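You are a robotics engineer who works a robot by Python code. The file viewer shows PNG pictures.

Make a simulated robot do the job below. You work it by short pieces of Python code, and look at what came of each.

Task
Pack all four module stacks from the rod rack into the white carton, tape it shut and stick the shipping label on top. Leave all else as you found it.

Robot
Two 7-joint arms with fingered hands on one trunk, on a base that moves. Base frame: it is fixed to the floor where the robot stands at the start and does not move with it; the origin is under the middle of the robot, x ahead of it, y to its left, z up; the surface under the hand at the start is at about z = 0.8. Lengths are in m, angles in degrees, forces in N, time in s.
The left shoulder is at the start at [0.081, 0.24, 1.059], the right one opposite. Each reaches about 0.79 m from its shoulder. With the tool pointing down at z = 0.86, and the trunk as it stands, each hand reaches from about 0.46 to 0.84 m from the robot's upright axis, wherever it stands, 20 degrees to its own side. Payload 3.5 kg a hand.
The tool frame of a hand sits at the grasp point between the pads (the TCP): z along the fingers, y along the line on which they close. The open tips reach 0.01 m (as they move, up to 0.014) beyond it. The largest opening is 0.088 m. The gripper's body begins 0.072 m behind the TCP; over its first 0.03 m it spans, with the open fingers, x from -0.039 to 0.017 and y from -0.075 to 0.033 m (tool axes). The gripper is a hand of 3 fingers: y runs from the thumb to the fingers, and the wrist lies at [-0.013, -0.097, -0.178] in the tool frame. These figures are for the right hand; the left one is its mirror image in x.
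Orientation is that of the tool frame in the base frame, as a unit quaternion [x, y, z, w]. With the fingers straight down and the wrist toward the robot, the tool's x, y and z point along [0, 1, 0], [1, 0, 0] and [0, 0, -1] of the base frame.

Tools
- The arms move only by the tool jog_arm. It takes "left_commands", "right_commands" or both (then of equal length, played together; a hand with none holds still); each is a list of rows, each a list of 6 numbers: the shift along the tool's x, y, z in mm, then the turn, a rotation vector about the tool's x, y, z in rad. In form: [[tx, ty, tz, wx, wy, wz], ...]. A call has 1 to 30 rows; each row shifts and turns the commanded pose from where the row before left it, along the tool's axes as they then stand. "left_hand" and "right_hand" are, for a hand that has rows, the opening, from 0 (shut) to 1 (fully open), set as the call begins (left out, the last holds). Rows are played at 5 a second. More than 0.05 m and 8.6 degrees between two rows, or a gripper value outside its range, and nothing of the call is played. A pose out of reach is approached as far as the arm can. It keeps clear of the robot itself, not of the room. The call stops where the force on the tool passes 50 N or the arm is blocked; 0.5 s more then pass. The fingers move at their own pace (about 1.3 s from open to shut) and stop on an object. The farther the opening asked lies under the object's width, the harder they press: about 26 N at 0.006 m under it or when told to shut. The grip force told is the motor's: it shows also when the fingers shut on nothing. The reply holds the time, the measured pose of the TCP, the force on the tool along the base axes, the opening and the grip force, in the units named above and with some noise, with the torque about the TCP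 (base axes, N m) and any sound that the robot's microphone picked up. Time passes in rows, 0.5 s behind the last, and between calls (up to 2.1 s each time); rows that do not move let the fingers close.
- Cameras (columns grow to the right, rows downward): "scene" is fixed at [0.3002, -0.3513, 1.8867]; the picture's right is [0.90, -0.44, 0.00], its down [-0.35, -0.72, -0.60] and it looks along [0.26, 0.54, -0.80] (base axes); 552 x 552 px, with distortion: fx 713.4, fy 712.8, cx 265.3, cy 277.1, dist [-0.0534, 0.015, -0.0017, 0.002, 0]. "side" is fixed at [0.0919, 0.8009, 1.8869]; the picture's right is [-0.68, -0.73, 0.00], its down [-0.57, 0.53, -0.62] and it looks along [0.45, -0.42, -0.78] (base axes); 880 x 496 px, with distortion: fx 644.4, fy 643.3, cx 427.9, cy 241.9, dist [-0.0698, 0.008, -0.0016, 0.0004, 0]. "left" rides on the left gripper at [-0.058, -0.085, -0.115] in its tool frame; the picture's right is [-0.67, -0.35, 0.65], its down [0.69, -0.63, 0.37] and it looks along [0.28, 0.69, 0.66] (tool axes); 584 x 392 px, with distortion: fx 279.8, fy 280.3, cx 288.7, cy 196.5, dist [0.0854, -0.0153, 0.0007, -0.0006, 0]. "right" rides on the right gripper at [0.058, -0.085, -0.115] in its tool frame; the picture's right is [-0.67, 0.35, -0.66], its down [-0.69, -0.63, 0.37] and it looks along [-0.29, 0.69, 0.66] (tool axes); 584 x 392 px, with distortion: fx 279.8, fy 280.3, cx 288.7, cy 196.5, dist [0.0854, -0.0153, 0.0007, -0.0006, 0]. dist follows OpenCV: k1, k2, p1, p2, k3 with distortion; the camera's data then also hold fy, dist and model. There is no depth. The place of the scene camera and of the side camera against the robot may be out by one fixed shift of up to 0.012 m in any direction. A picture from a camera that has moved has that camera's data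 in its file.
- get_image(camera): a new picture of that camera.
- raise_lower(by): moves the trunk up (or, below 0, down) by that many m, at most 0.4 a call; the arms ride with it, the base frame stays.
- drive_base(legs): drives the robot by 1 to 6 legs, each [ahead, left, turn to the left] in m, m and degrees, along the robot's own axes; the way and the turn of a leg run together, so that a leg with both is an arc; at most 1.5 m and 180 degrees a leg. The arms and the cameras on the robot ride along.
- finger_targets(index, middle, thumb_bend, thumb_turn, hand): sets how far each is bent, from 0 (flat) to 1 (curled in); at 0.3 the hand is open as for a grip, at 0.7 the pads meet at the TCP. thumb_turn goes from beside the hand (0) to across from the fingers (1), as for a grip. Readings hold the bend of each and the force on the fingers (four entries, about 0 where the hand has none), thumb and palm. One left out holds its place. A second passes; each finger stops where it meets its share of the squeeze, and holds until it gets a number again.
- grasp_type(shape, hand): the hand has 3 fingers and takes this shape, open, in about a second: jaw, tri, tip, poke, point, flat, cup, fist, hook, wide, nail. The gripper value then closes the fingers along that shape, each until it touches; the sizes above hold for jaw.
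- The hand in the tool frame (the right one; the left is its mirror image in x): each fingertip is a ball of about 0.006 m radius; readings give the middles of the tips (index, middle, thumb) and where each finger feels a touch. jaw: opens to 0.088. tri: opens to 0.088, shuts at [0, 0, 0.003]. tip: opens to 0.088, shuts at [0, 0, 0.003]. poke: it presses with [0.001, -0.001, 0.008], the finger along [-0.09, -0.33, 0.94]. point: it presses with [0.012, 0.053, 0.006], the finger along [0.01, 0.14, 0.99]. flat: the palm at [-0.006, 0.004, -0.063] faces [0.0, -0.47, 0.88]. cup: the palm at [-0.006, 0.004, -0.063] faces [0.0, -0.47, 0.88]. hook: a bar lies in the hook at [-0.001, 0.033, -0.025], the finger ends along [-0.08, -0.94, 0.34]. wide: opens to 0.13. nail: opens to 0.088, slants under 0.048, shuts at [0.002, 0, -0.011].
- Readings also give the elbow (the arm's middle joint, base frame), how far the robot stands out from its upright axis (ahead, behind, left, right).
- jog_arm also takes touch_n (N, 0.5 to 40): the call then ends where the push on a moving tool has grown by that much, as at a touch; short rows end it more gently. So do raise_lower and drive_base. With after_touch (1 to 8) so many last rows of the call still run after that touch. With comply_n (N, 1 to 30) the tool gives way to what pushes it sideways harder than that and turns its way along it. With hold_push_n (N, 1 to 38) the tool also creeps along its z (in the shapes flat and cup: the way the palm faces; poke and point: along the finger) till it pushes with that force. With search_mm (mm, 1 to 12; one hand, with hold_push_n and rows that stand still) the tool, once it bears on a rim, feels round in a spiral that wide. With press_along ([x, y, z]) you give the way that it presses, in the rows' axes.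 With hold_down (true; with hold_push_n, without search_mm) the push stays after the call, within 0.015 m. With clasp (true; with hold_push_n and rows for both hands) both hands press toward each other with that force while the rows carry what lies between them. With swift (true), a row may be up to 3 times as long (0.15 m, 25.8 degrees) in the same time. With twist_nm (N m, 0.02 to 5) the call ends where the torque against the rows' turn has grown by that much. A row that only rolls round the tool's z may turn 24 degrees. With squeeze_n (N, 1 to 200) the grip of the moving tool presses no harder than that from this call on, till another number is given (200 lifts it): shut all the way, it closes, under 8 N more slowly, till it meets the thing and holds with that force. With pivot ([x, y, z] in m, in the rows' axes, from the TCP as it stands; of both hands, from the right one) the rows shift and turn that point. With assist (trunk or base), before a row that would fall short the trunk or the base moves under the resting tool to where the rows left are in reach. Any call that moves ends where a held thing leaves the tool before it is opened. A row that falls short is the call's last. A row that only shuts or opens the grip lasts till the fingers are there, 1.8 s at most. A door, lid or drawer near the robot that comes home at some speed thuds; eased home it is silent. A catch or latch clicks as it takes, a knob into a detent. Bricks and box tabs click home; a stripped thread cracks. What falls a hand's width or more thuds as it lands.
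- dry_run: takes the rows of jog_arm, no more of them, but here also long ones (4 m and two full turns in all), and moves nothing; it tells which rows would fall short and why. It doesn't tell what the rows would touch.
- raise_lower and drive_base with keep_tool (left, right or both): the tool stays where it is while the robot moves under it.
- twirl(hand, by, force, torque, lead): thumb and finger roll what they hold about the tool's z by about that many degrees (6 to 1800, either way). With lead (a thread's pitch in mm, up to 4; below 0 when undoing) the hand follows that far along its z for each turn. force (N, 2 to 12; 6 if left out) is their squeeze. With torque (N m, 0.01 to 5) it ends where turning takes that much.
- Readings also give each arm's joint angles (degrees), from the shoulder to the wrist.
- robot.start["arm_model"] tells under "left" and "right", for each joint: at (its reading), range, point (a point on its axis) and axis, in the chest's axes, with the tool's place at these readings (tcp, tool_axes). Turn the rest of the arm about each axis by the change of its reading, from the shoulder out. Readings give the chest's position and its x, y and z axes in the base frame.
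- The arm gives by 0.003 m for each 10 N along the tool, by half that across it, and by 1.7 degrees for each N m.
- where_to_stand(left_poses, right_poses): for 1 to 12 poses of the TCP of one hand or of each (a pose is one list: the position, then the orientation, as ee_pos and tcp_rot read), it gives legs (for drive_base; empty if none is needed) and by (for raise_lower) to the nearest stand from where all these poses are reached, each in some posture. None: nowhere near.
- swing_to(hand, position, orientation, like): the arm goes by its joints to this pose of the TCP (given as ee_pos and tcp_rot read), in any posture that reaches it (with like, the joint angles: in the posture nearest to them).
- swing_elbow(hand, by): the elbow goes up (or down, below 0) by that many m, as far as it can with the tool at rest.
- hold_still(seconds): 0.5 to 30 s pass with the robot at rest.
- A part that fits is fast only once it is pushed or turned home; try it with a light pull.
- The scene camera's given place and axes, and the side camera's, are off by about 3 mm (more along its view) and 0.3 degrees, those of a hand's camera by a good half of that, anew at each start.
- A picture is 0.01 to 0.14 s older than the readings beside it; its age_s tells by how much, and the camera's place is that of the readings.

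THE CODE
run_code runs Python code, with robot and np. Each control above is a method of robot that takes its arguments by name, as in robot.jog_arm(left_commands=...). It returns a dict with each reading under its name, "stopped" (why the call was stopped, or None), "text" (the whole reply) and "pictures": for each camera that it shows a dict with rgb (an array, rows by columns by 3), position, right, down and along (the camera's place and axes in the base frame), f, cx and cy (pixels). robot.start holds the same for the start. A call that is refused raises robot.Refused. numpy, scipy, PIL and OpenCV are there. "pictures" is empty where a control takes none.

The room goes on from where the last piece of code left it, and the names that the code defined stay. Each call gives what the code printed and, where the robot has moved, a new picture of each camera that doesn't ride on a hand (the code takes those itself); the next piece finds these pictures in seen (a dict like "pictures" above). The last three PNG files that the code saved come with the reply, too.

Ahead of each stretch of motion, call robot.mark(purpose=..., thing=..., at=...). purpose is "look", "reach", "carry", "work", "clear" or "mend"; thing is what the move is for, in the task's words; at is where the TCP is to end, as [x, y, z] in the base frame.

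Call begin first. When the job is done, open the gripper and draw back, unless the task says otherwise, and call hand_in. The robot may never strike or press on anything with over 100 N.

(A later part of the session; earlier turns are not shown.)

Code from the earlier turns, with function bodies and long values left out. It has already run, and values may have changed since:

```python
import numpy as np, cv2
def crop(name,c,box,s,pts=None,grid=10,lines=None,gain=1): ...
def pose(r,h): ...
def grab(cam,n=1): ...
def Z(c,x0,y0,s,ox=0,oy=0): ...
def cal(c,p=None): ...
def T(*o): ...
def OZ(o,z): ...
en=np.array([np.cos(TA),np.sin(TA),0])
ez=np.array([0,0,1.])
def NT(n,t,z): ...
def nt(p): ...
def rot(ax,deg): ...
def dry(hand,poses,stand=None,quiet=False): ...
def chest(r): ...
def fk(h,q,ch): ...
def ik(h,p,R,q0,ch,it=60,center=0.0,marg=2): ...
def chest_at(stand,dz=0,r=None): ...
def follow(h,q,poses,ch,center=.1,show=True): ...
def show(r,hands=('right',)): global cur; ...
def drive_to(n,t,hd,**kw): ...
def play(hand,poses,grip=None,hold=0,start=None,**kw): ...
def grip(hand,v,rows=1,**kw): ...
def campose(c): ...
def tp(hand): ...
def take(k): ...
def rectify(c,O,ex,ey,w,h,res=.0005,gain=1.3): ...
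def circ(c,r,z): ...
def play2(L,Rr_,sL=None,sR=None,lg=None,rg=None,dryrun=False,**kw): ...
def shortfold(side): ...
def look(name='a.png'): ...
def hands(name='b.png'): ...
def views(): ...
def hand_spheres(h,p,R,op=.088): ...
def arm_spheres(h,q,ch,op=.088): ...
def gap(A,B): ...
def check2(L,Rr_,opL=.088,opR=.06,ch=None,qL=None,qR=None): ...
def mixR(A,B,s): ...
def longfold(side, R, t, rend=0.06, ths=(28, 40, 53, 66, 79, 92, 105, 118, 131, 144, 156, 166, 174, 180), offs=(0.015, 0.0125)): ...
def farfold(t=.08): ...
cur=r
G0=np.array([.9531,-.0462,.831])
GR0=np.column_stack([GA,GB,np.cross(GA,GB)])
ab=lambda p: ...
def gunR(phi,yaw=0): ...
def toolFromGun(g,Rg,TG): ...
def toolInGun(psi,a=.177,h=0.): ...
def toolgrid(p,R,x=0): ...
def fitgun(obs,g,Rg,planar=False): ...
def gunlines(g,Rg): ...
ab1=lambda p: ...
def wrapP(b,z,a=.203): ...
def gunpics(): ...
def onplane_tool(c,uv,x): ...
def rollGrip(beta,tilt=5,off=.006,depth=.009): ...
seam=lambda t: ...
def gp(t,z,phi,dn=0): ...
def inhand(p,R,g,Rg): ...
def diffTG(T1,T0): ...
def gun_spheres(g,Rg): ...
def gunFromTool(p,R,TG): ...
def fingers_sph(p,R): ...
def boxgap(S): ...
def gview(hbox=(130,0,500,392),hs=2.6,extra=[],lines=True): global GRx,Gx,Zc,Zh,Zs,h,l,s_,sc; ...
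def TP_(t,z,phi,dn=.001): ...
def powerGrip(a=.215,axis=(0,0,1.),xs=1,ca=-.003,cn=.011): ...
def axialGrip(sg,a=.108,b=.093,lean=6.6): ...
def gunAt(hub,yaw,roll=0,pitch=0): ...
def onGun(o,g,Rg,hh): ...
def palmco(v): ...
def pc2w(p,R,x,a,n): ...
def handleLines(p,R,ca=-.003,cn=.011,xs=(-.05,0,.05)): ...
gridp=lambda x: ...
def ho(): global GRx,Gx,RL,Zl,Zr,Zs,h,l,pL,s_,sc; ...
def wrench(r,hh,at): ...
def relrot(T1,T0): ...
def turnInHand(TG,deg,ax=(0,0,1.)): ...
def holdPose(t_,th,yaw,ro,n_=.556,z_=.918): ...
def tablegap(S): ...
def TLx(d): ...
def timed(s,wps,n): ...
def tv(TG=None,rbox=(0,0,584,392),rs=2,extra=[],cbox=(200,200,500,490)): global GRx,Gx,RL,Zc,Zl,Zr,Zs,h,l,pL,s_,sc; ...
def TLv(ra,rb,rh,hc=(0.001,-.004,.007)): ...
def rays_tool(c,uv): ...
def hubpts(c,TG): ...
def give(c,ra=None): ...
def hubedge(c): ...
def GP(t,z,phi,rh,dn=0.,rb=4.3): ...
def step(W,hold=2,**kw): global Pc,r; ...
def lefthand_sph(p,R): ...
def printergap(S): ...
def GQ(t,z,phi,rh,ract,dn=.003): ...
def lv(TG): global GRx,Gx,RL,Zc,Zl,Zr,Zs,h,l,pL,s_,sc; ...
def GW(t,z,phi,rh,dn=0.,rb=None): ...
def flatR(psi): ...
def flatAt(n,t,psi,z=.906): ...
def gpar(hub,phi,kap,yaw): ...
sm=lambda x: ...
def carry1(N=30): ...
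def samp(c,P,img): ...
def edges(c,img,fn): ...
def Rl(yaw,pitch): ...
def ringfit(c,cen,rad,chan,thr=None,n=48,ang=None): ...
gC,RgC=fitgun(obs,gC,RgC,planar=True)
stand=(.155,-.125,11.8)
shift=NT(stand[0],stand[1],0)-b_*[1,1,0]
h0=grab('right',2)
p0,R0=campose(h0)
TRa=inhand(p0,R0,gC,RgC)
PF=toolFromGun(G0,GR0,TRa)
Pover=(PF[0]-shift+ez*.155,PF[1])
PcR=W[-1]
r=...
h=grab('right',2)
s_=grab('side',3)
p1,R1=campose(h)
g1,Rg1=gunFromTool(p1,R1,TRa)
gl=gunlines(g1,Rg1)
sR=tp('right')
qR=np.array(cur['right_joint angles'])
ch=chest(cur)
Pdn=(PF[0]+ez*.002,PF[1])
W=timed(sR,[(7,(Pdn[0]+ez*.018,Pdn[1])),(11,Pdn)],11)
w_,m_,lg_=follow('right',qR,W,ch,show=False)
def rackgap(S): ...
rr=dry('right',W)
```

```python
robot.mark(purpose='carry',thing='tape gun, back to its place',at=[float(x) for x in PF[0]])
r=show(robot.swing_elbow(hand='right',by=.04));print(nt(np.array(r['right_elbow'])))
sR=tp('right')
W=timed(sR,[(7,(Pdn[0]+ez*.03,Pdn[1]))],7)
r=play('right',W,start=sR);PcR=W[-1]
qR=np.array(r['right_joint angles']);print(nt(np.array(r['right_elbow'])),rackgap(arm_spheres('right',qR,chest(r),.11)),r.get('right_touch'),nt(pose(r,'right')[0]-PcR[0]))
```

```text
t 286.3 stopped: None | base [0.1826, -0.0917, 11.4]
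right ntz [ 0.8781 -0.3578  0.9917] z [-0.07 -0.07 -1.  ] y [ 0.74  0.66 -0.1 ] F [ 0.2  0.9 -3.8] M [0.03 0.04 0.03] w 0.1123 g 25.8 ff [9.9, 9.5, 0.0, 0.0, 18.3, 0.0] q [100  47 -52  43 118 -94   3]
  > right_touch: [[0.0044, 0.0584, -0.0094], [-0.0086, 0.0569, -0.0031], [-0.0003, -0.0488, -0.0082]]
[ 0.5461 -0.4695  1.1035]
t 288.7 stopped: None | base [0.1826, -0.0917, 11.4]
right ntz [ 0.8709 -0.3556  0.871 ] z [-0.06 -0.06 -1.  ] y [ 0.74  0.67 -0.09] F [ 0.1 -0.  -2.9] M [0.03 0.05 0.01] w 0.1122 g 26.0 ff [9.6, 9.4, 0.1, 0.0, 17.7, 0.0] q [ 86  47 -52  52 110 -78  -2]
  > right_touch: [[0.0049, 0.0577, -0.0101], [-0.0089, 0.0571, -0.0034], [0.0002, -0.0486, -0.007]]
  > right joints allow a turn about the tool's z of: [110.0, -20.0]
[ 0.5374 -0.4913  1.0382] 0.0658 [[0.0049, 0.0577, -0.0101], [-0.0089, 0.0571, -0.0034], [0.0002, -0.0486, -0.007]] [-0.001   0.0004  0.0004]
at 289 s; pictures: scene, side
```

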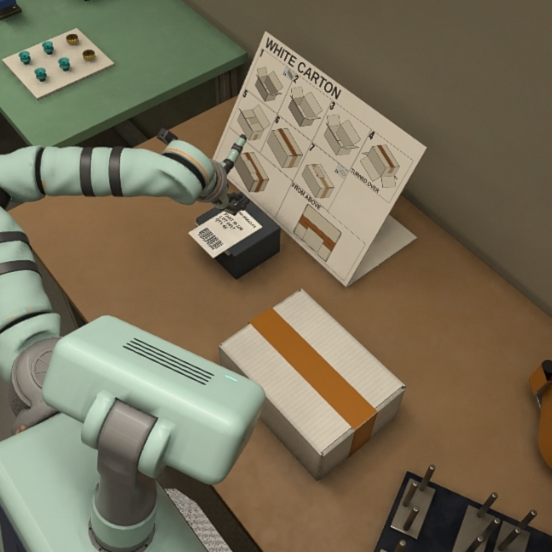

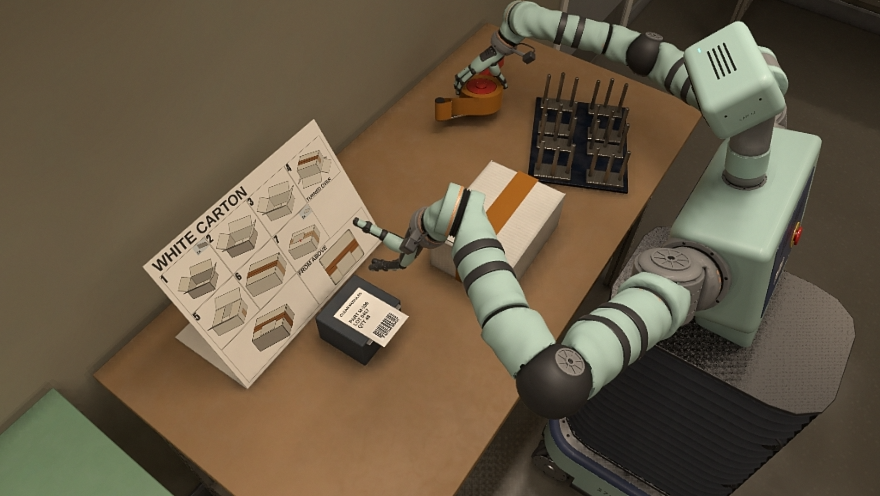

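```python
W=timed(PcR,[(3,(Pdn[0]+ez*.010,Pdn[1])),(6,Pdn)],6)
r=play('right',W,start=PcR,hold=2);PcR=W[-1]
Fz=r['right_mean force'][2];print('Fz',Fz)
if Fz>-1.5 and not r['stopped']:
    robot.mark(purpose='clear',thing='tape gun',at=[float(x) for x in PcR[0]+ez*.12])
    r=grip('right',1.,rows=1)
h=grab('right',2);s_=grab('side',3)
crop('c.png',cal(h),(0,0,584,392),1.8,gain=1.2,grid=50,lines=gunlines(G0,GR0))
crop('b.png',cal(s_),(400,0,620,160),5,gain=1.3,lines=gunlines(G0,GR0)[:4])
```

```text
t 290.6 stopped: None | base [0.1826, -0.0917, 11.4]
right ntz [ 0.8715 -0.355   0.8422] z [-0.06 -0.07 -1.  ] y [ 0.74  0.67 -0.09] F [-0.4  0.3 -2.9] M [-0.06 -0.06 -0.02] w 0.1117 g 25.4 ff [10.5, 9.4, 0.0, 0.0, 19.2, 0.0] q [ 84  46 -54  52 109 -74  -4]
  > left_mean force: [0.07, 0.15, 0.24]
  > right_mean force: [-0.1, 0.16, -2.27]
  > right_touch: [[0.0049, 0.058, -0.0109], [-0.0098, 0.0571, -0.0031], [-0.0002, -0.0489, -0.0072]]
  > right joints allow a turn about the tool's z of: [110.0, -20.0]
Fz -2.27
at 291 s; pictures: scene, side, c.png, b.png
```

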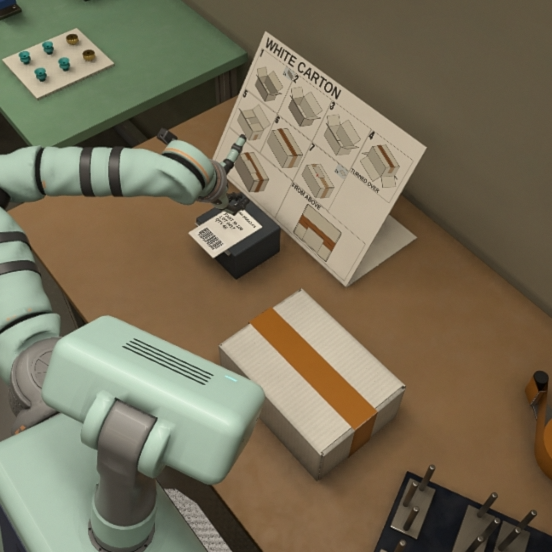

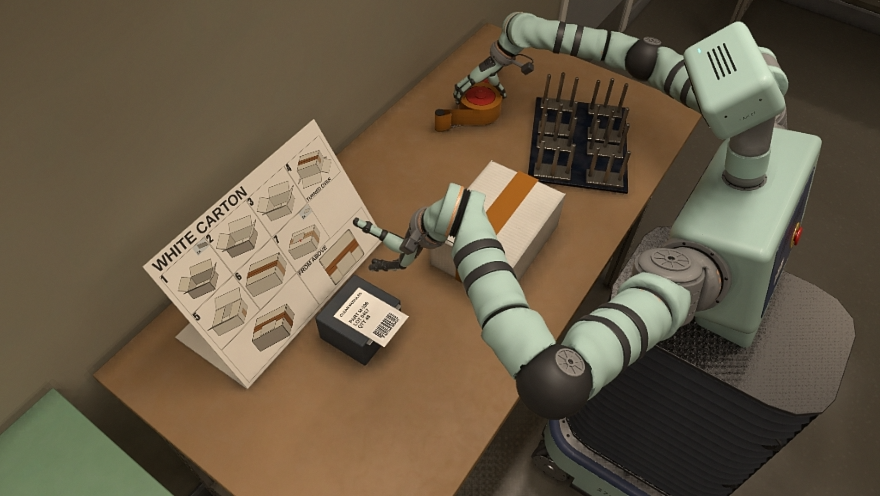

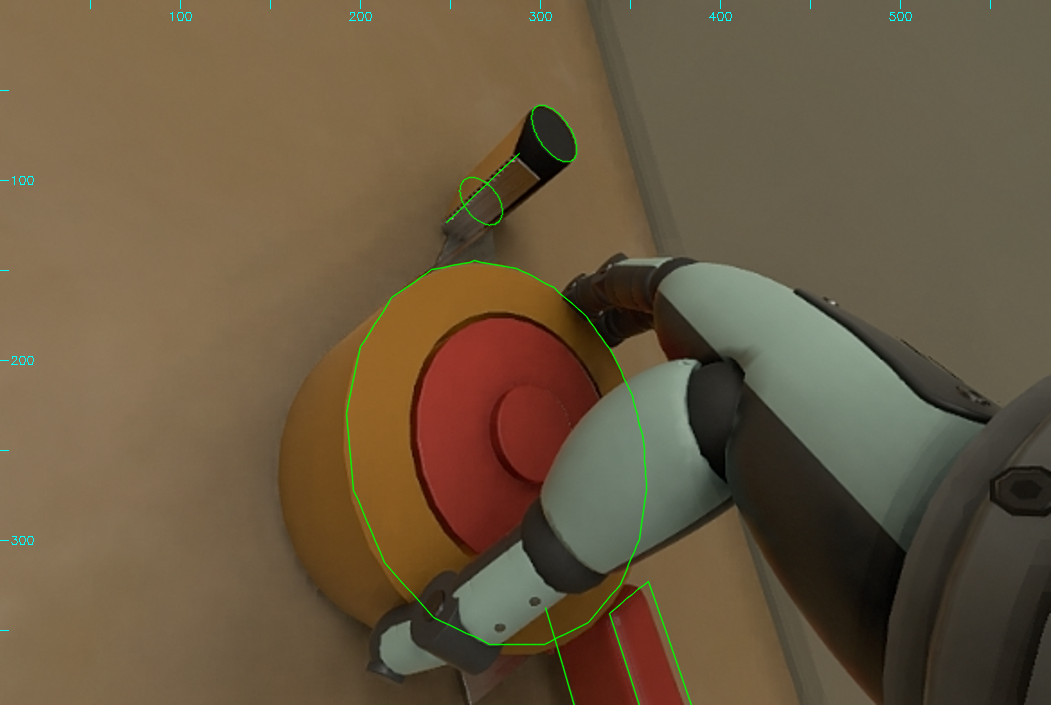

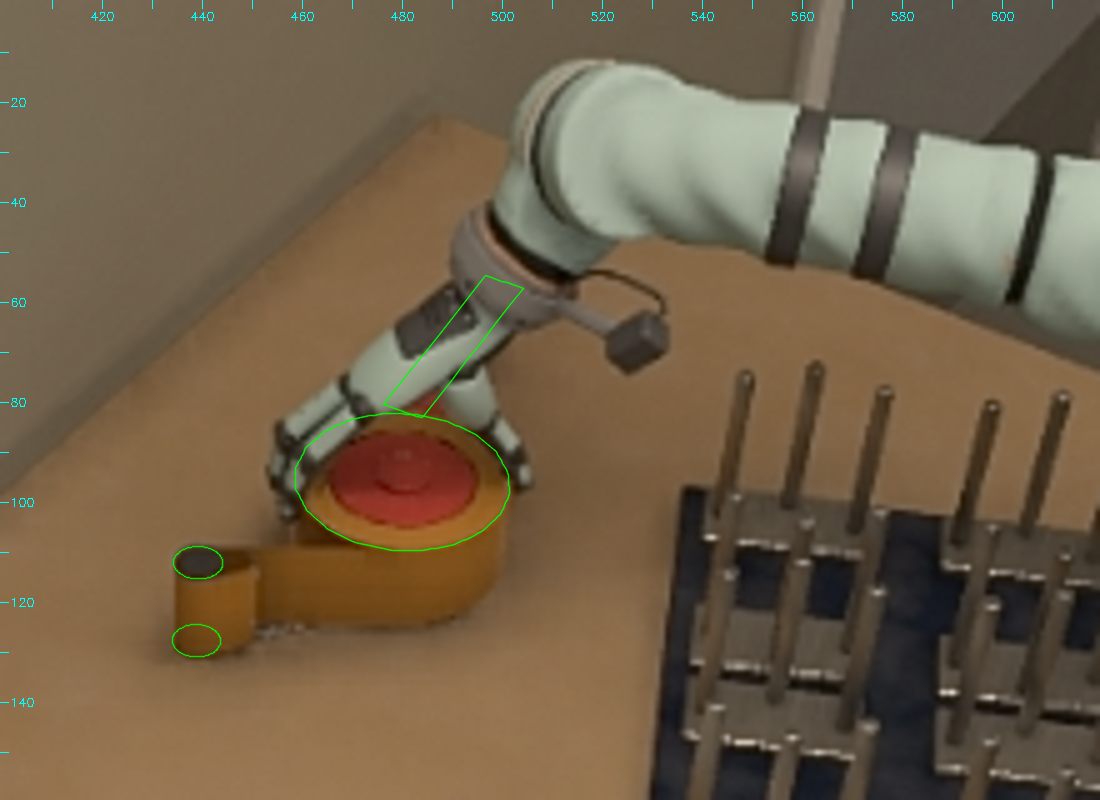

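```python
robot.mark(purpose='clear',thing='tape gun',at=[float(x) for x in NT(.70,-.37,1.02)])
r=play('right',[(PcR[0]-ez*.0012,PcR[1])],start=PcR,grip=1.,hold=3);PcR=(PcR[0]-ez*.0012,PcR[1])
print(r['right_gripper_width'])
if r['right_gripper_width']>.124 and r['right_grasp_force']<2:
    Rrest=(NT(.72,-.38,1.02),rot(ez,-30)@PcR[1])
    s0=PcR if not r['stopped'] else tp('right')
    W=timed(s0,[(3,(s0[0]+ez*.065,s0[1])),(10,Rrest)],10)
    r=play('right',W,start=s0);PcR=W[-1]
l=grab('left',4);s_=grab('side',3)
crop('c.png',cal(l),(0,0,584,392),1.8,gain=1.1,grid=50)
crop('b.png',cal(s_),(400,0,620,160),5,gain=1.3,lines=gunlines(G0,GR0)[:4])
```

```text
t 291.9 stopped: None | base [0.1826, -0.0917, 11.4]
right ntz [ 0.8713 -0.3552  0.8408] z [-0.06 -0.07 -1.  ] y [ 0.74  0.67 -0.09] F [-0.5 -0.7  0.8] M [0.01 0.04 0.02] w 0.1286 g 0.2 ff [0.0, 0.0, 0.0, 0.0, 0.1, 0.1] q [ 84  46 -54  51 109 -74  -4]
  > left_mean force: [-0.39, -0.18, -0.17]
  > right_mean force: [-0.19, 0.19, 0.12]
  > right joints allow a turn about the tool's z of: [110.0, -20.0]
0.1286
t 295.0 stopped: None | base [0.1826, -0.0917, 11.4]
right ntz [ 0.7187 -0.3812  1.0182] z [-0.08 -0.02 -1.  ] y [ 0.97  0.21 -0.08] F [ 0.2 -0.4 -0.1] M [-0.03 -0.01  0.  ] w 0.1284 g 0.0 ff [0.1, 0.0, 0.1, 0.0, 0.0, 0.1] q [ 98  82 -60 106 113 -91  65]
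  > right joints allow a turn about the tool's z of: [110.0, -80.0]
at 295 s; pictures: scene, side, c.png, b.png
```

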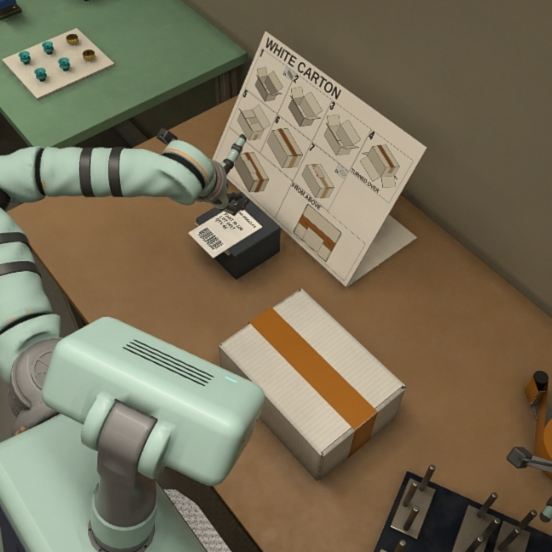

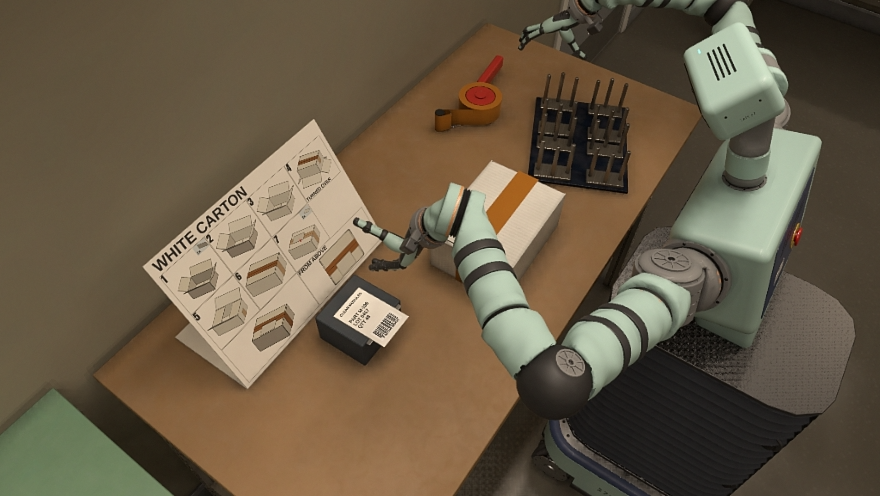

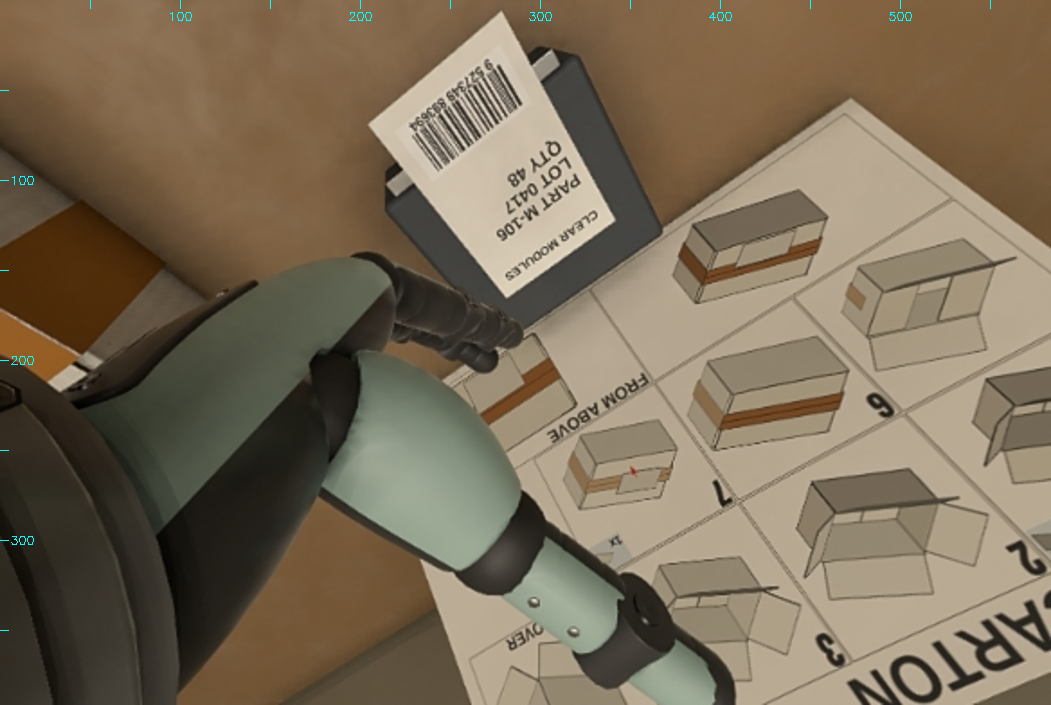

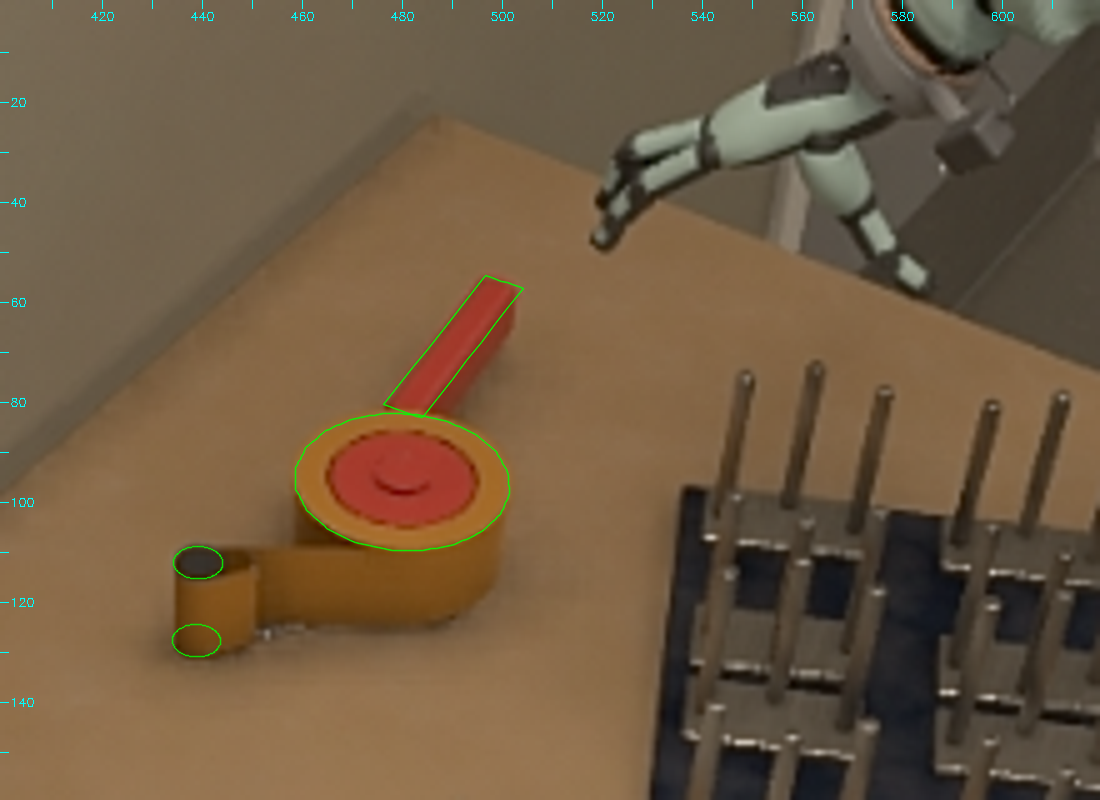

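```python
l=grab('left',8);sc=grab('scene',10);s_=grab('side',10)
crop('a.png',cal(l),(195,0,385,190),5.2,gain=1.1,grid=10)
crop('b.png',cal(l),(245,175,335,265),11,gain=1.0,grid=10)
crop('c.png',cal(sc),(285,195,350,270),14,gain=1.0,grid=10)
```

```text
at 295 s; pictures: a.png, b.png, c.png
```

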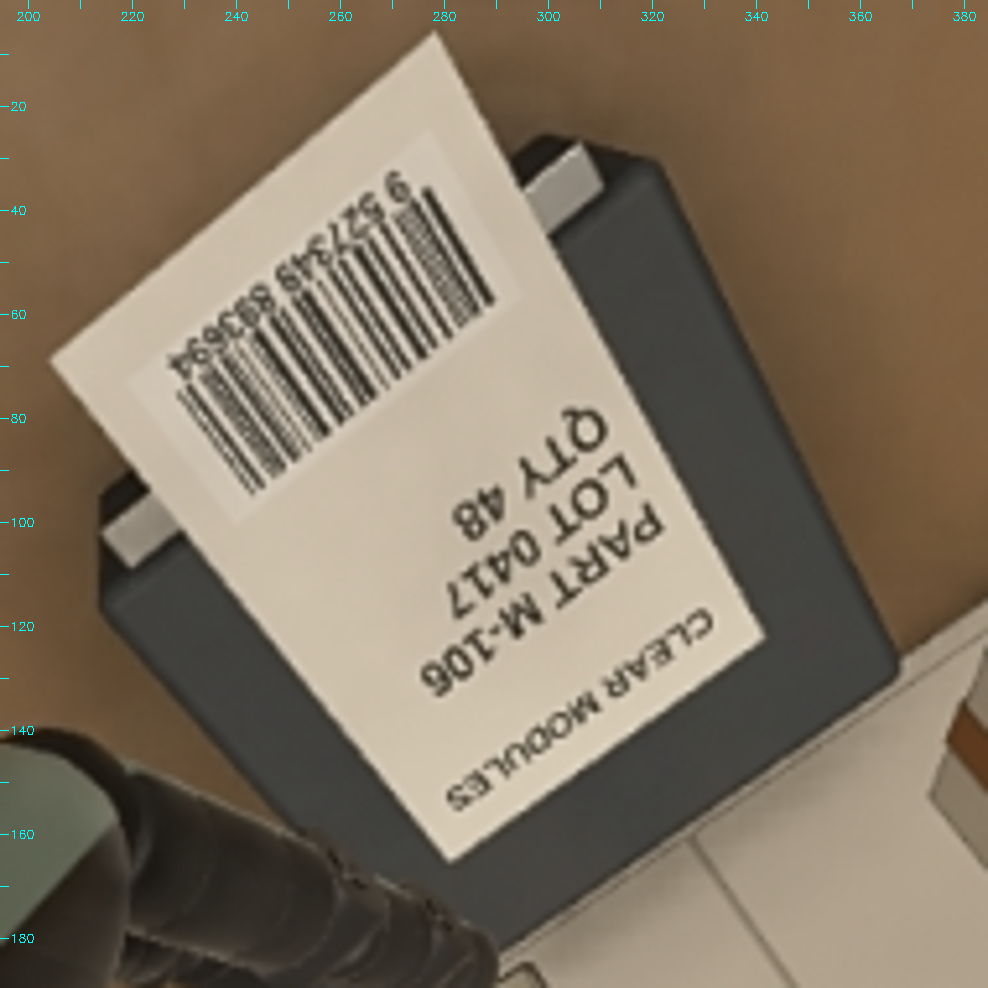

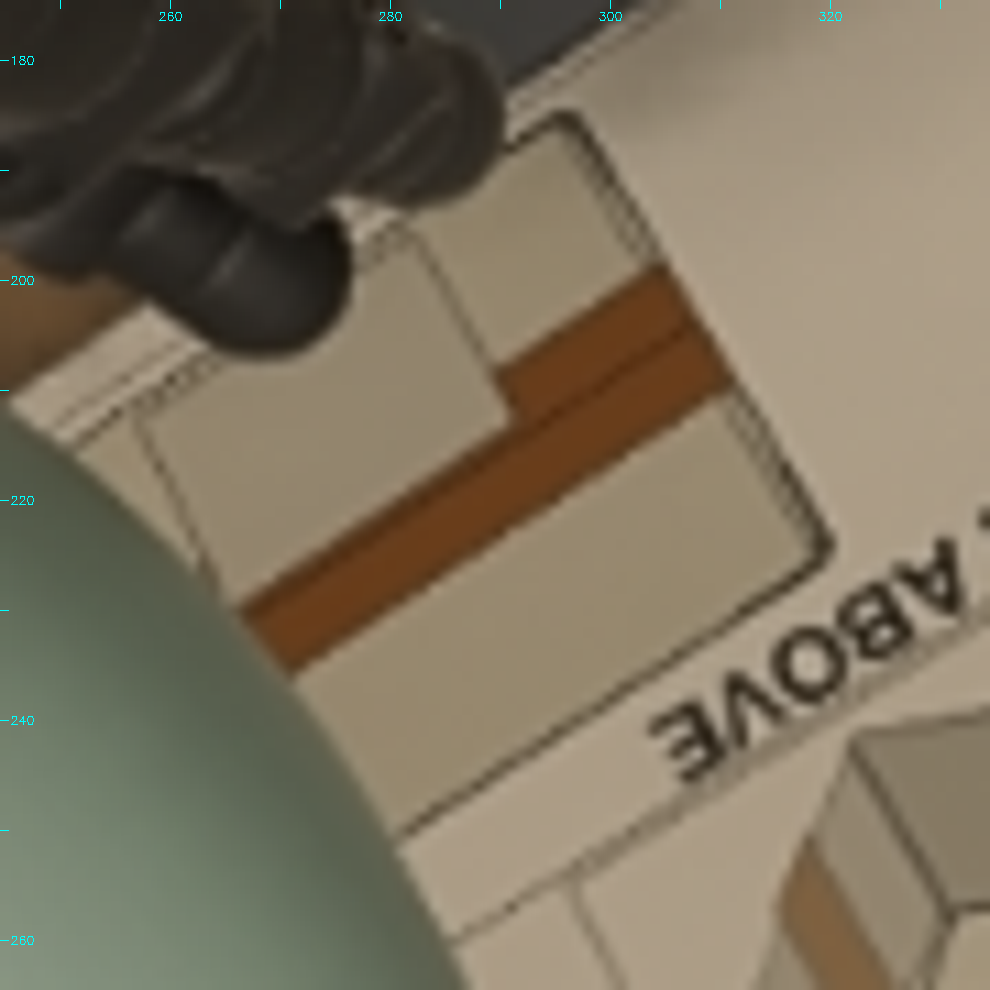

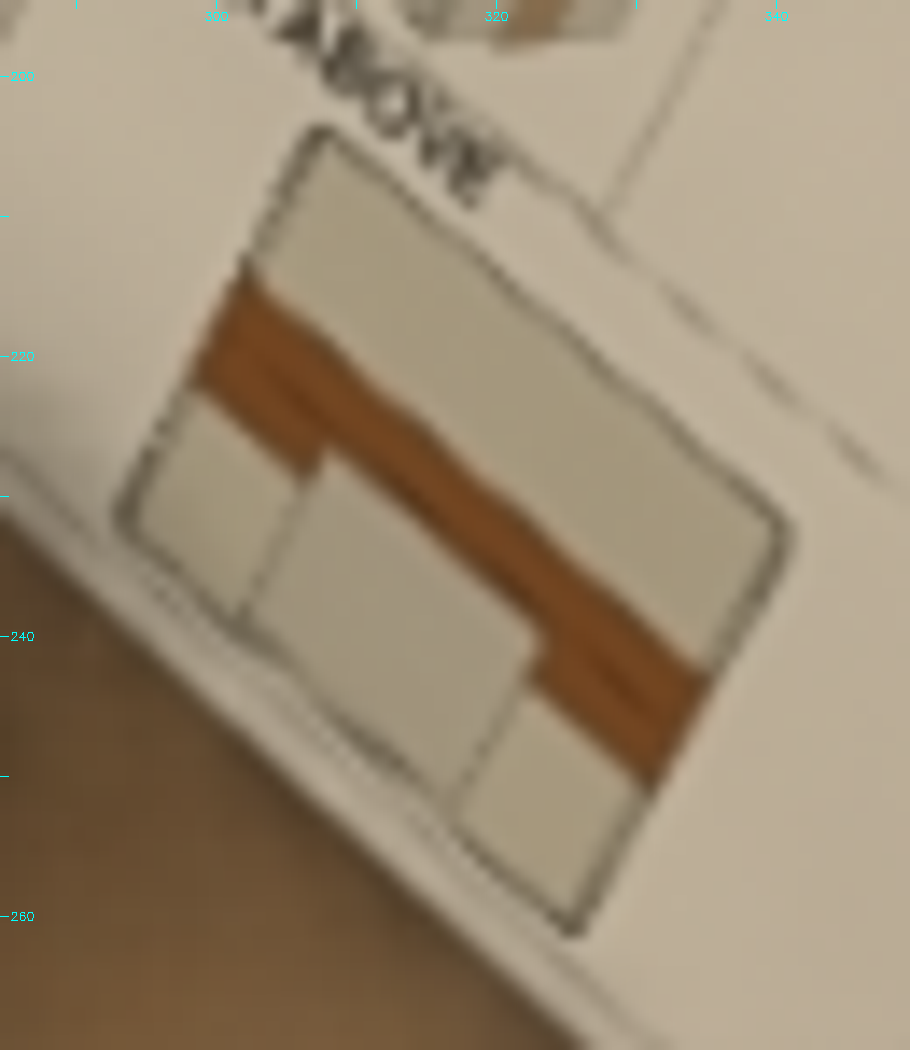

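```python
Za=Z(l,195,0,5.2);Zs=Z(s_,310,270,9);Zc=Z(sc,180,185,9)
LCm=[]
for nm,a,b,c in [('FL',(767,637),(212,412),(513,162)),('FR',(450,864),(441,154),(745,377)),('NR',(48,360),(895,417),(299,661)),('NL',(436,30),(671,698),(71,433))]:
    P,e=T(Za(*a),Zs(*b),Zc(*c));print(nm,nt(P),e,nt(OZ(Za(*a),.877)));LCm.append(P)
LCm=np.array(LCm)
for nm,a,b,c in [('barR front',(101,535),(820,323),(437,636)),('barL front',(581,141),(535,678),(134,347))]:
    P,e=T(Za(*a),Zs(*b),Zc(*c));print(nm,nt(P),e)
for nm,a,b,c in [('topR',(101,603),(810,277),(493,641)),('topL',(660,163),(474,691),(146,303))]:
    P,e=T(Za(*a),Zs(*b),Zc(*c));print(nm,nt(P),e)
print(np.linalg.norm(LCm[0]-LCm[1]),np.linalg.norm(LCm[1]-LCm[2]),np.linalg.norm(LCm[2]-LCm[3]),np.linalg.norm(LCm[3]-LCm[0]))
```

```text
FL [0.748  0.3563 0.8774] [0.003, 0.0014, 0.0016] [0.7452 0.3548 0.877 ]
FR [0.7503 0.2797 0.877 ] [0.0026, 0.0013, 0.0014] [0.7476 0.2787 0.877 ]
NR [0.6354 0.2763 0.8769] [0.0016, 0.0011, 0.0008] [0.634  0.2757 0.877 ]
NL [0.6333 0.3531 0.8762] [0.0021, 0.0014, 0.0009] [0.6318 0.3514 0.877 ]
barR front [0.6613 0.2656 0.8752] [0.0026, 0.0019, 0.001]
barL front [0.6575 0.3651 0.8754] [0.0022, 0.0017, 0.0006]
topR [0.6698 0.2579 0.8749] [0.0022, 0.0017, 0.0007]
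topL [0.6666 0.3743 0.8745] [0.0014, 0.0008, 0.0006]
0.0766193747110796 0.11490340372092953 0.07681151464081466 0.11470823911029987
at 295 s; pictures: none, as the robot has not moved
```

```python
Lab0=(NT(.6335,.314,.877),rot(ez,11.7+1.8))
def labPlace(th,dz=0,n=.579,t=-.0095):
    Rk=rot(ez,11.7+1.7-90);far=NT(n,t,.9068+dz)+Rk[:,0]*.0575;Rb=Rk@rot([0,1,0],th);return far-Rb[:,0]*.115,Rb
def labGrip(psi,depth=.011,side=0.):
    Rt=rot([0,0,1.],psi)@np.column_stack([[0,-1,0],[0,0,-1],[1,0,0]]);return np.array([depth,side,0])-Rt@[0,0,.003],Rt
qL=np.array(cur['left_joint angles']);res=[]
for sn in(0,.05,.10):
  for st in(-.2,-.1,0,.1):
    for hd in(11.7,-8,-25):
      ch=chest_at((sn,st,hd));b2=chest(cur)
      for psi in(0,20,35):
        TG=labGrip(psi);P1=toolFromGun(*Lab0,TG);P2=toolFromGun(*labPlace(16),TG)
        S=[q for q in [ik('left',*P1,q0,ch,center=.2) for q0 in([70,95,-70,110,50,-40,-90],[50,70,-30,110,60,-70,-100])] if q[1]<1e-3]
        best=None
        for q,_ in S:
            w,m,lg=follow('left',q,[(P1[0]+ez*.08-en*.04,P1[1]),(P2[0]+ez*.03,P2[1]),P2],ch,show=False)
            if w<2e-3 and (best is None or m>best[0]): best=(m,np.round(q).astype(int).tolist(),np.round(lg[-1]).astype(int).tolist())
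        if best: res.append((round(best[0]),sn,st,hd,psi,best[1],best[2]))
res.sort(key=lambda x:-x[0])
for x in res[:14]: print(x)
print();
for x in [x for x in res if x[3]==11.7][:14]: print(x)
```

```text
(25, 0, 0.1, 11.7, 35, [83, 45, -72, 97, 70, -122, -33], [99, 44, -75, 106, 80, -67, -127])
(18, 0, 0, 11.7, 35, [59, 49, -40, 102, 52, -119, -59], [77, 54, -52, 114, 85, -78, -140])
(17, 0, 0.1, 11.7, 20, [61, 43, -45, 106, 49, -115, -65], [82, 37, -50, 98, 94, -82, -155])
(16, 0, -0.1, 11.7, 35, [52, 62, -36, 100, 50, -100, -71], [62, 65, -35, 117, 94, -77, -156])
(14, 0.05, 0.1, 11.7, 35, [83, 49, -75, 109, 78, -133, -20], [101, 46, -77, 117, 77, -71, -115])
(14, 0.1, -0.2, 11.7, 0, [56, 111, -76, 111, 15, -14, -80], [-35, 133, 32, 102, -33, 61, -107])
(10, 0, -0.2, -8, 0, [102, 124, -130, 95, -11, -2, -60], [68, 114, -72, 97, -52, 74, -105])
(10, 0.05, 0.1, 11.7, 20, [57, 45, -45, 117, 54, -126, -57], [84, 42, -56, 111, 92, -79, -145])
(10, 0.1, -0.2, 11.7, 20, [11, 97, -16, 115, 43, -53, -82], [-13, 130, 11, 120, -30, 33, -81])
(9, 0, -0.1, -8, 0, [57, 120, -87, 114, 3, -24, -51], [40, 103, -31, 105, -67, 69, -79])
(9, 0, 0, 11.7, 20, [54, 58, -39, 109, 49, -99, -76], [69, 46, -35, 105, 101, -91, -163])
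(8, 0, 0, -8, 0, [-3, 117, -18, 122, 24, -44, -51], [-36, 136, 33, 102, -28, 44, -84])
(8, 0.05, -0.1, 11.7, 35, [45, 68, -34, 113, 53, -105, -64], [55, 69, -30, 128, 93, -80, -149])
(8, 0.05, 0, 11.7, 0, [39, 74, -32, 122, 48, -73, -95], [60, 29, -14, 103, 122, -129, -164])

(25, 0, 0.1, 11.7, 35, [83, 45, -72, 97, 70, -122, -33], [99, 44, -75, 106, 80, -67, -127])
(18, 0, 0, 11.7, 35, [59, 49, -40, 102, 52, -119, -59], [77, 54, -52, 114, 85, -78, -140])
(17, 0, 0.1, 11.7, 20, [61, 43, -45, 106, 49, -115, -65], [82, 37, -50, 98, 94, -82, -155])
(16, 0, -0.1, 11.7, 35, [52, 62, -36, 100, 50, -100, -71], [62, 65, -35, 117, 94, -77, -156])
(14, 0.05, 0.1, 11.7, 35, [83, 49, -75, 109, 78, -133, -20], [101, 46, -77, 117, 77, -71, -115])
(14, 0.1, -0.2, 11.7, 0, [56, 111, -76, 111, 15, -14, -80], [-35, 133, 32, 102, -33, 61, -107])
(10, 0.05, 0.1, 11.7, 20, [57, 45, -45, 117, 54, -126, -57], [84, 42, -56, 111, 92, -79, -145])
(10, 0.1, -0.2, 11.7, 20, [11, 97, -16, 115, 43, -53, -82], [-13, 130, 11, 120, -30, 33, -81])
(9, 0, 0, 11.7, 20, [54, 58, -39, 109, 49, -99, -76], [69, 46, -35, 105, 101, -91, -163])
(8, 0.05, -0.1, 11.7, 35, [45, 68, -34, 113, 53, -105, -64], [55, 69, -30, 128, 93, -80, -149])
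(8, 0.05, 0, 11.7, 0, [39, 74, -32, 122, 48, -73, -95], [60, 29, -14, 103, 122, -129, -164])
(7, 0.05, -0.2, 11.7, 0, [22, 96, -27, 100, 62, -24, -129], [-47, 140, 41, 88, -30, 67, -112])
(7, 0.05, -0.1, 11.7, 20, [37, 77, -30, 116, 49, -81, -81], [49, 54, -14, 118, 111, -102, -165])
(7, 0.05, 0, 11.7, 20, [48, 62, -38, 120, 51, -105, -69], [66, 51, -36, 118, 100, -90, -154])
at 295 s; pictures: none, as the robot has not moved
```

```python
res=[]
for sn in(-.08,-.04,0):
  for st in(0,.06,.12,.18):
    for hd in(11.7,24):
      ch=chest_at((sn,st,hd))
      for psi in(0,12,25):
        TG=labGrip(psi);P1=toolFromGun(*Lab0,TG);P2=toolFromGun(*labPlace(16),TG)
        S=[q for q in [ik('left',*P1,q0,ch,center=.2) for q0 in([85,70,-80,100,50,-80,-70],[60,60,-50,100,50,-80,-80])] if q[1]<1e-3]
        best=None
        for q,_ in S:
            w,m,lg=follow('left',q,[(P1[0]+ez*.08-en*.04,P1[1]),(P2[0]+ez*.03,P2[1]),P2],ch,show=False)
            if w<2e-3 and (best is None or m>best[0]): best=(m,np.round(q).astype(int).tolist(),np.round(lg[-1]).astype(int).tolist())
        if best: res.append((round(best[0]),sn,st,hd,psi,best[1],best[2]))
res.sort(key=lambda x:-x[0])
for psi in(0,12,25):
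    for x in [x for x in res if x[4]==psi][:7]: print(x)
    print()
```

```text
(4, 0, 0, 11.7, 0, [56, 74, -49, 112, 48, -65, -94], [65, 21, -6, 89, 119, -138, -168])
(3, 0, 0.06, 11.7, 0, [60, 66, -51, 113, 48, -77, -87], [68, 15, -10, 86, 110, -133, -169])
(2, -0.04, 0, 11.7, 0, [81, 75, -80, 102, 46, -52, -87], [71, 10, 8, 76, 113, -154, -170])
(2, -0.04, 0.06, 11.7, 0, [83, 68, -79, 104, 47, -63, -80], [77, -9, 25, 73, 96, -162, -170])
(2, 0, 0, 24, 0, [86, 60, -81, 100, 47, -56, -89], [77, -10, 14, 71, 105, -162, -170])
(2, 0, 0.12, 11.7, 0, [83, 63, -79, 113, 48, -79, -68], [71, 3, -6, 80, 99, -135, -170])

(8, 0, 0.18, 11.7, 12, [70, 39, -56, 104, 51, -112, -62], [87, 24, -50, 82, 97, -83, -164])
(7, 0, 0.12, 11.7, 12, [66, 49, -54, 109, 51, -105, -67], [81, 31, -45, 91, 100, -88, -165])
(4, 0, 0.06, 11.7, 12, [63, 59, -52, 111, 50, -95, -73], [74, 37, -37, 96, 104, -94, -168])
(3, 0, 0, 11.7, 12, [58, 68, -49, 111, 49, -84, -79], [65, 37, -23, 99, 108, -108, -169])
(2, -0.04, 0, 11.7, 12, [82, 70, -79, 101, 49, -70, -72], [65, 17, -3, 88, 102, -132, -170])
(2, -0.04, 0.06, 11.7, 12, [84, 62, -78, 101, 52, -80, -66], [68, 8, -3, 84, 92, -130, -170])
(2, 0, 0, 24, 12, [86, 55, -79, 99, 50, -73, -75], [71, -14, 12, 83, 90, -155, -170])

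(29, 0, 0.18, 11.7, 25, [90, 39, -79, 96, 69, -116, -35], [100, 31, -72, 90, 89, -66, -143])
(24, 0, 0.12, 11.7, 25, [69, 41, -53, 102, 56, -122, -52], [90, 39, -62, 99, 89, -73, -146])
(20, 0, 0.06, 11.7, 25, [65, 51, -52, 106, 54, -113, -58], [83, 47, -55, 105, 92, -76, -150])
(19, -0.04, 0.18, 11.7, 25, [76, 29, -56, 85, 52, -117, -56], [94, 25, -61, 79, 89, -73, -153])
(17, -0.04, 0.12, 11.7, 25, [72, 39, -54, 91, 52, -112, -60], [89, 34, -58, 88, 91, -74, -155])
(16, 0, 0.18, 24, 25, [81, 15, -60, 79, 49, -114, -58], [99, 10, -63, 73, 89, -71, -156])
(15, 0, 0, 11.7, 25, [62, 60, -50, 107, 53, -102, -64], [75, 54, -47, 109, 96, -78, -157])
at 295 s; pictures: none, as the robot has not moved
```

```python
TGl=labGrip(27);P1=toolFromGun(*Lab0,TGl)
robot.mark(purpose='reach',thing='shipping label',at=[float(x) for x in P1[0]])
r=drive_to(0.,.11,11.7)
sL=tp('left');zt=P1[1][:,2]
Ppre=(P1[0]-Lab0[1][:,0]*.04,P1[1])
W=timed(sL,[(9,(Ppre[0]-Lab0[1][:,0]*.02+ez*.012,P1[1])),(12,Ppre)],12)
w_,m_,lg_=follow('left',np.array(cur['left_joint angles']),W+[P1],chest(cur),show=False);print(w_,m_,np.round(lg_[-1]))
print([printergap(hand_spheres('left',*w,.04)) for w in W],[tablegap(hand_spheres('left',*w,.04)) for w in W[-3:]])
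dry('left',W+[P1])
```

```text
t 297.6 stopped: None | base [-0.0234, 0.1044, 11.7]
right ntz [ 0.5578 -0.1424  1.0188] z [-0.08 -0.02 -1.  ] y [ 0.97  0.21 -0.08] F [-0.8 -0.4  0.3] M [-0.05  0.01  0.02] w 0.1284 g 0.0 ff [0.0, 0.0, 0.1, 0.1, 0.1, 0.0] q [ 98  82 -60 106 113 -91  65]
left ntz [0.5535 0.5193 1.0334] z [ 0.95  0.25 -0.2 ] y [-0.2  -0.05 -0.98] F [ 0.1 -0.5 -0.6] M [ 0.06 -0.    0.03] w 0.1036 g 0.0 ff [0.0, 0.1, 0.1, 0.0, 0.0, 0.1] q [ 92 106 -67 121  96 -79 -97]
1.941464363967454e-11 16.081971893751728 [  93.   50.  -87.  101.   68. -107.  -36.]
[0.1675, 0.1412, 0.1157, 0.0918, 0.0708, 0.0556, 0.0452, 0.0383, 0.0333, 0.0274, 0.0208, 0.0141] [0.036, 0.032, 0.028]
every row is in reach
left fingertips at the last pose, as now bent (base frame): [[0.561, 0.444, 0.824], [0.573, 0.434, 0.822], [0.553, 0.441, 0.942]]
at 298 s; pictures: scene, side
```

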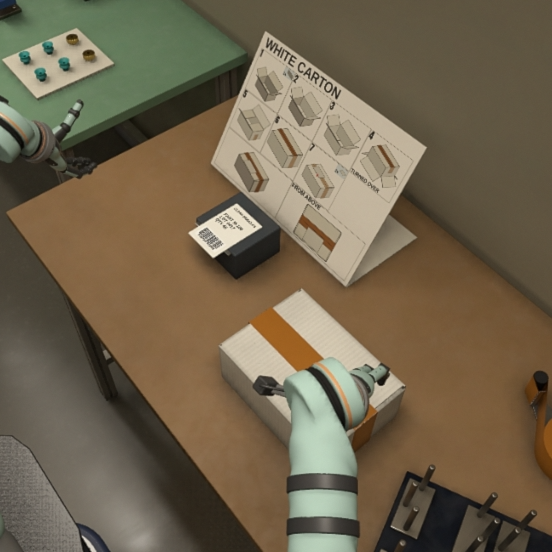

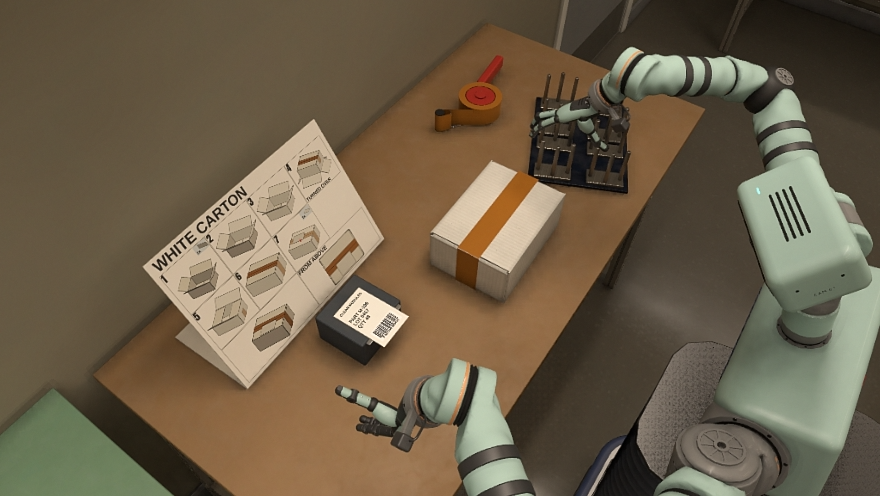

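```python
robot.mark(purpose='reach',thing='shipping label',at=[float(x) for x in P1[0]])
r=play('left',W,start=sL,grip=.35);Pc=W[-1]
print(r['left_shape'],r['left_fingertips'],nt(Pc[0]-pose(r,'left')[0]))
l=grab('left',4);sc=grab('scene',4);s_=grab('side',4)
crop('a.png',cal(l),(0,0,584,392),1.8,gain=1.1,grid=50,pts=list(LCm)+[P1[0]])
crop('b.png',cal(s_),(330,270,480,380),7,gain=1.1,pts=LCm);crop('c.png',cal(sc),(130,190,290,320),6.5,gain=1.1,pts=LCm)
```

```text
t 301.1 stopped: None | base [-0.0233, 0.1043, 11.7]
left ntz [0.6033 0.3138 0.8808] z [ 0.88  0.48 -0.  ] y [-0.  0. -1.] F [0.3 0.1 0.7] M [-0.02 -0.02 -0.01] w 0.0146 g 0.0 ff [0.0, 0.0, 0.0, 0.1, 0.0, 0.1] q [  90   53  -83  112   72 -118  -29]
  > left joints allow a turn about the tool's z of: [120.0, -230.0]
hook [[-0.0053, 0.0068, -0.0329], [0.0082, 0.008, -0.0303], [-0.0409, 0.0401, -0.0353]] [-0.0014 -0.0021 -0.0038]
at 301 s; pictures: scene, side, a.png, b.png, c.png
```

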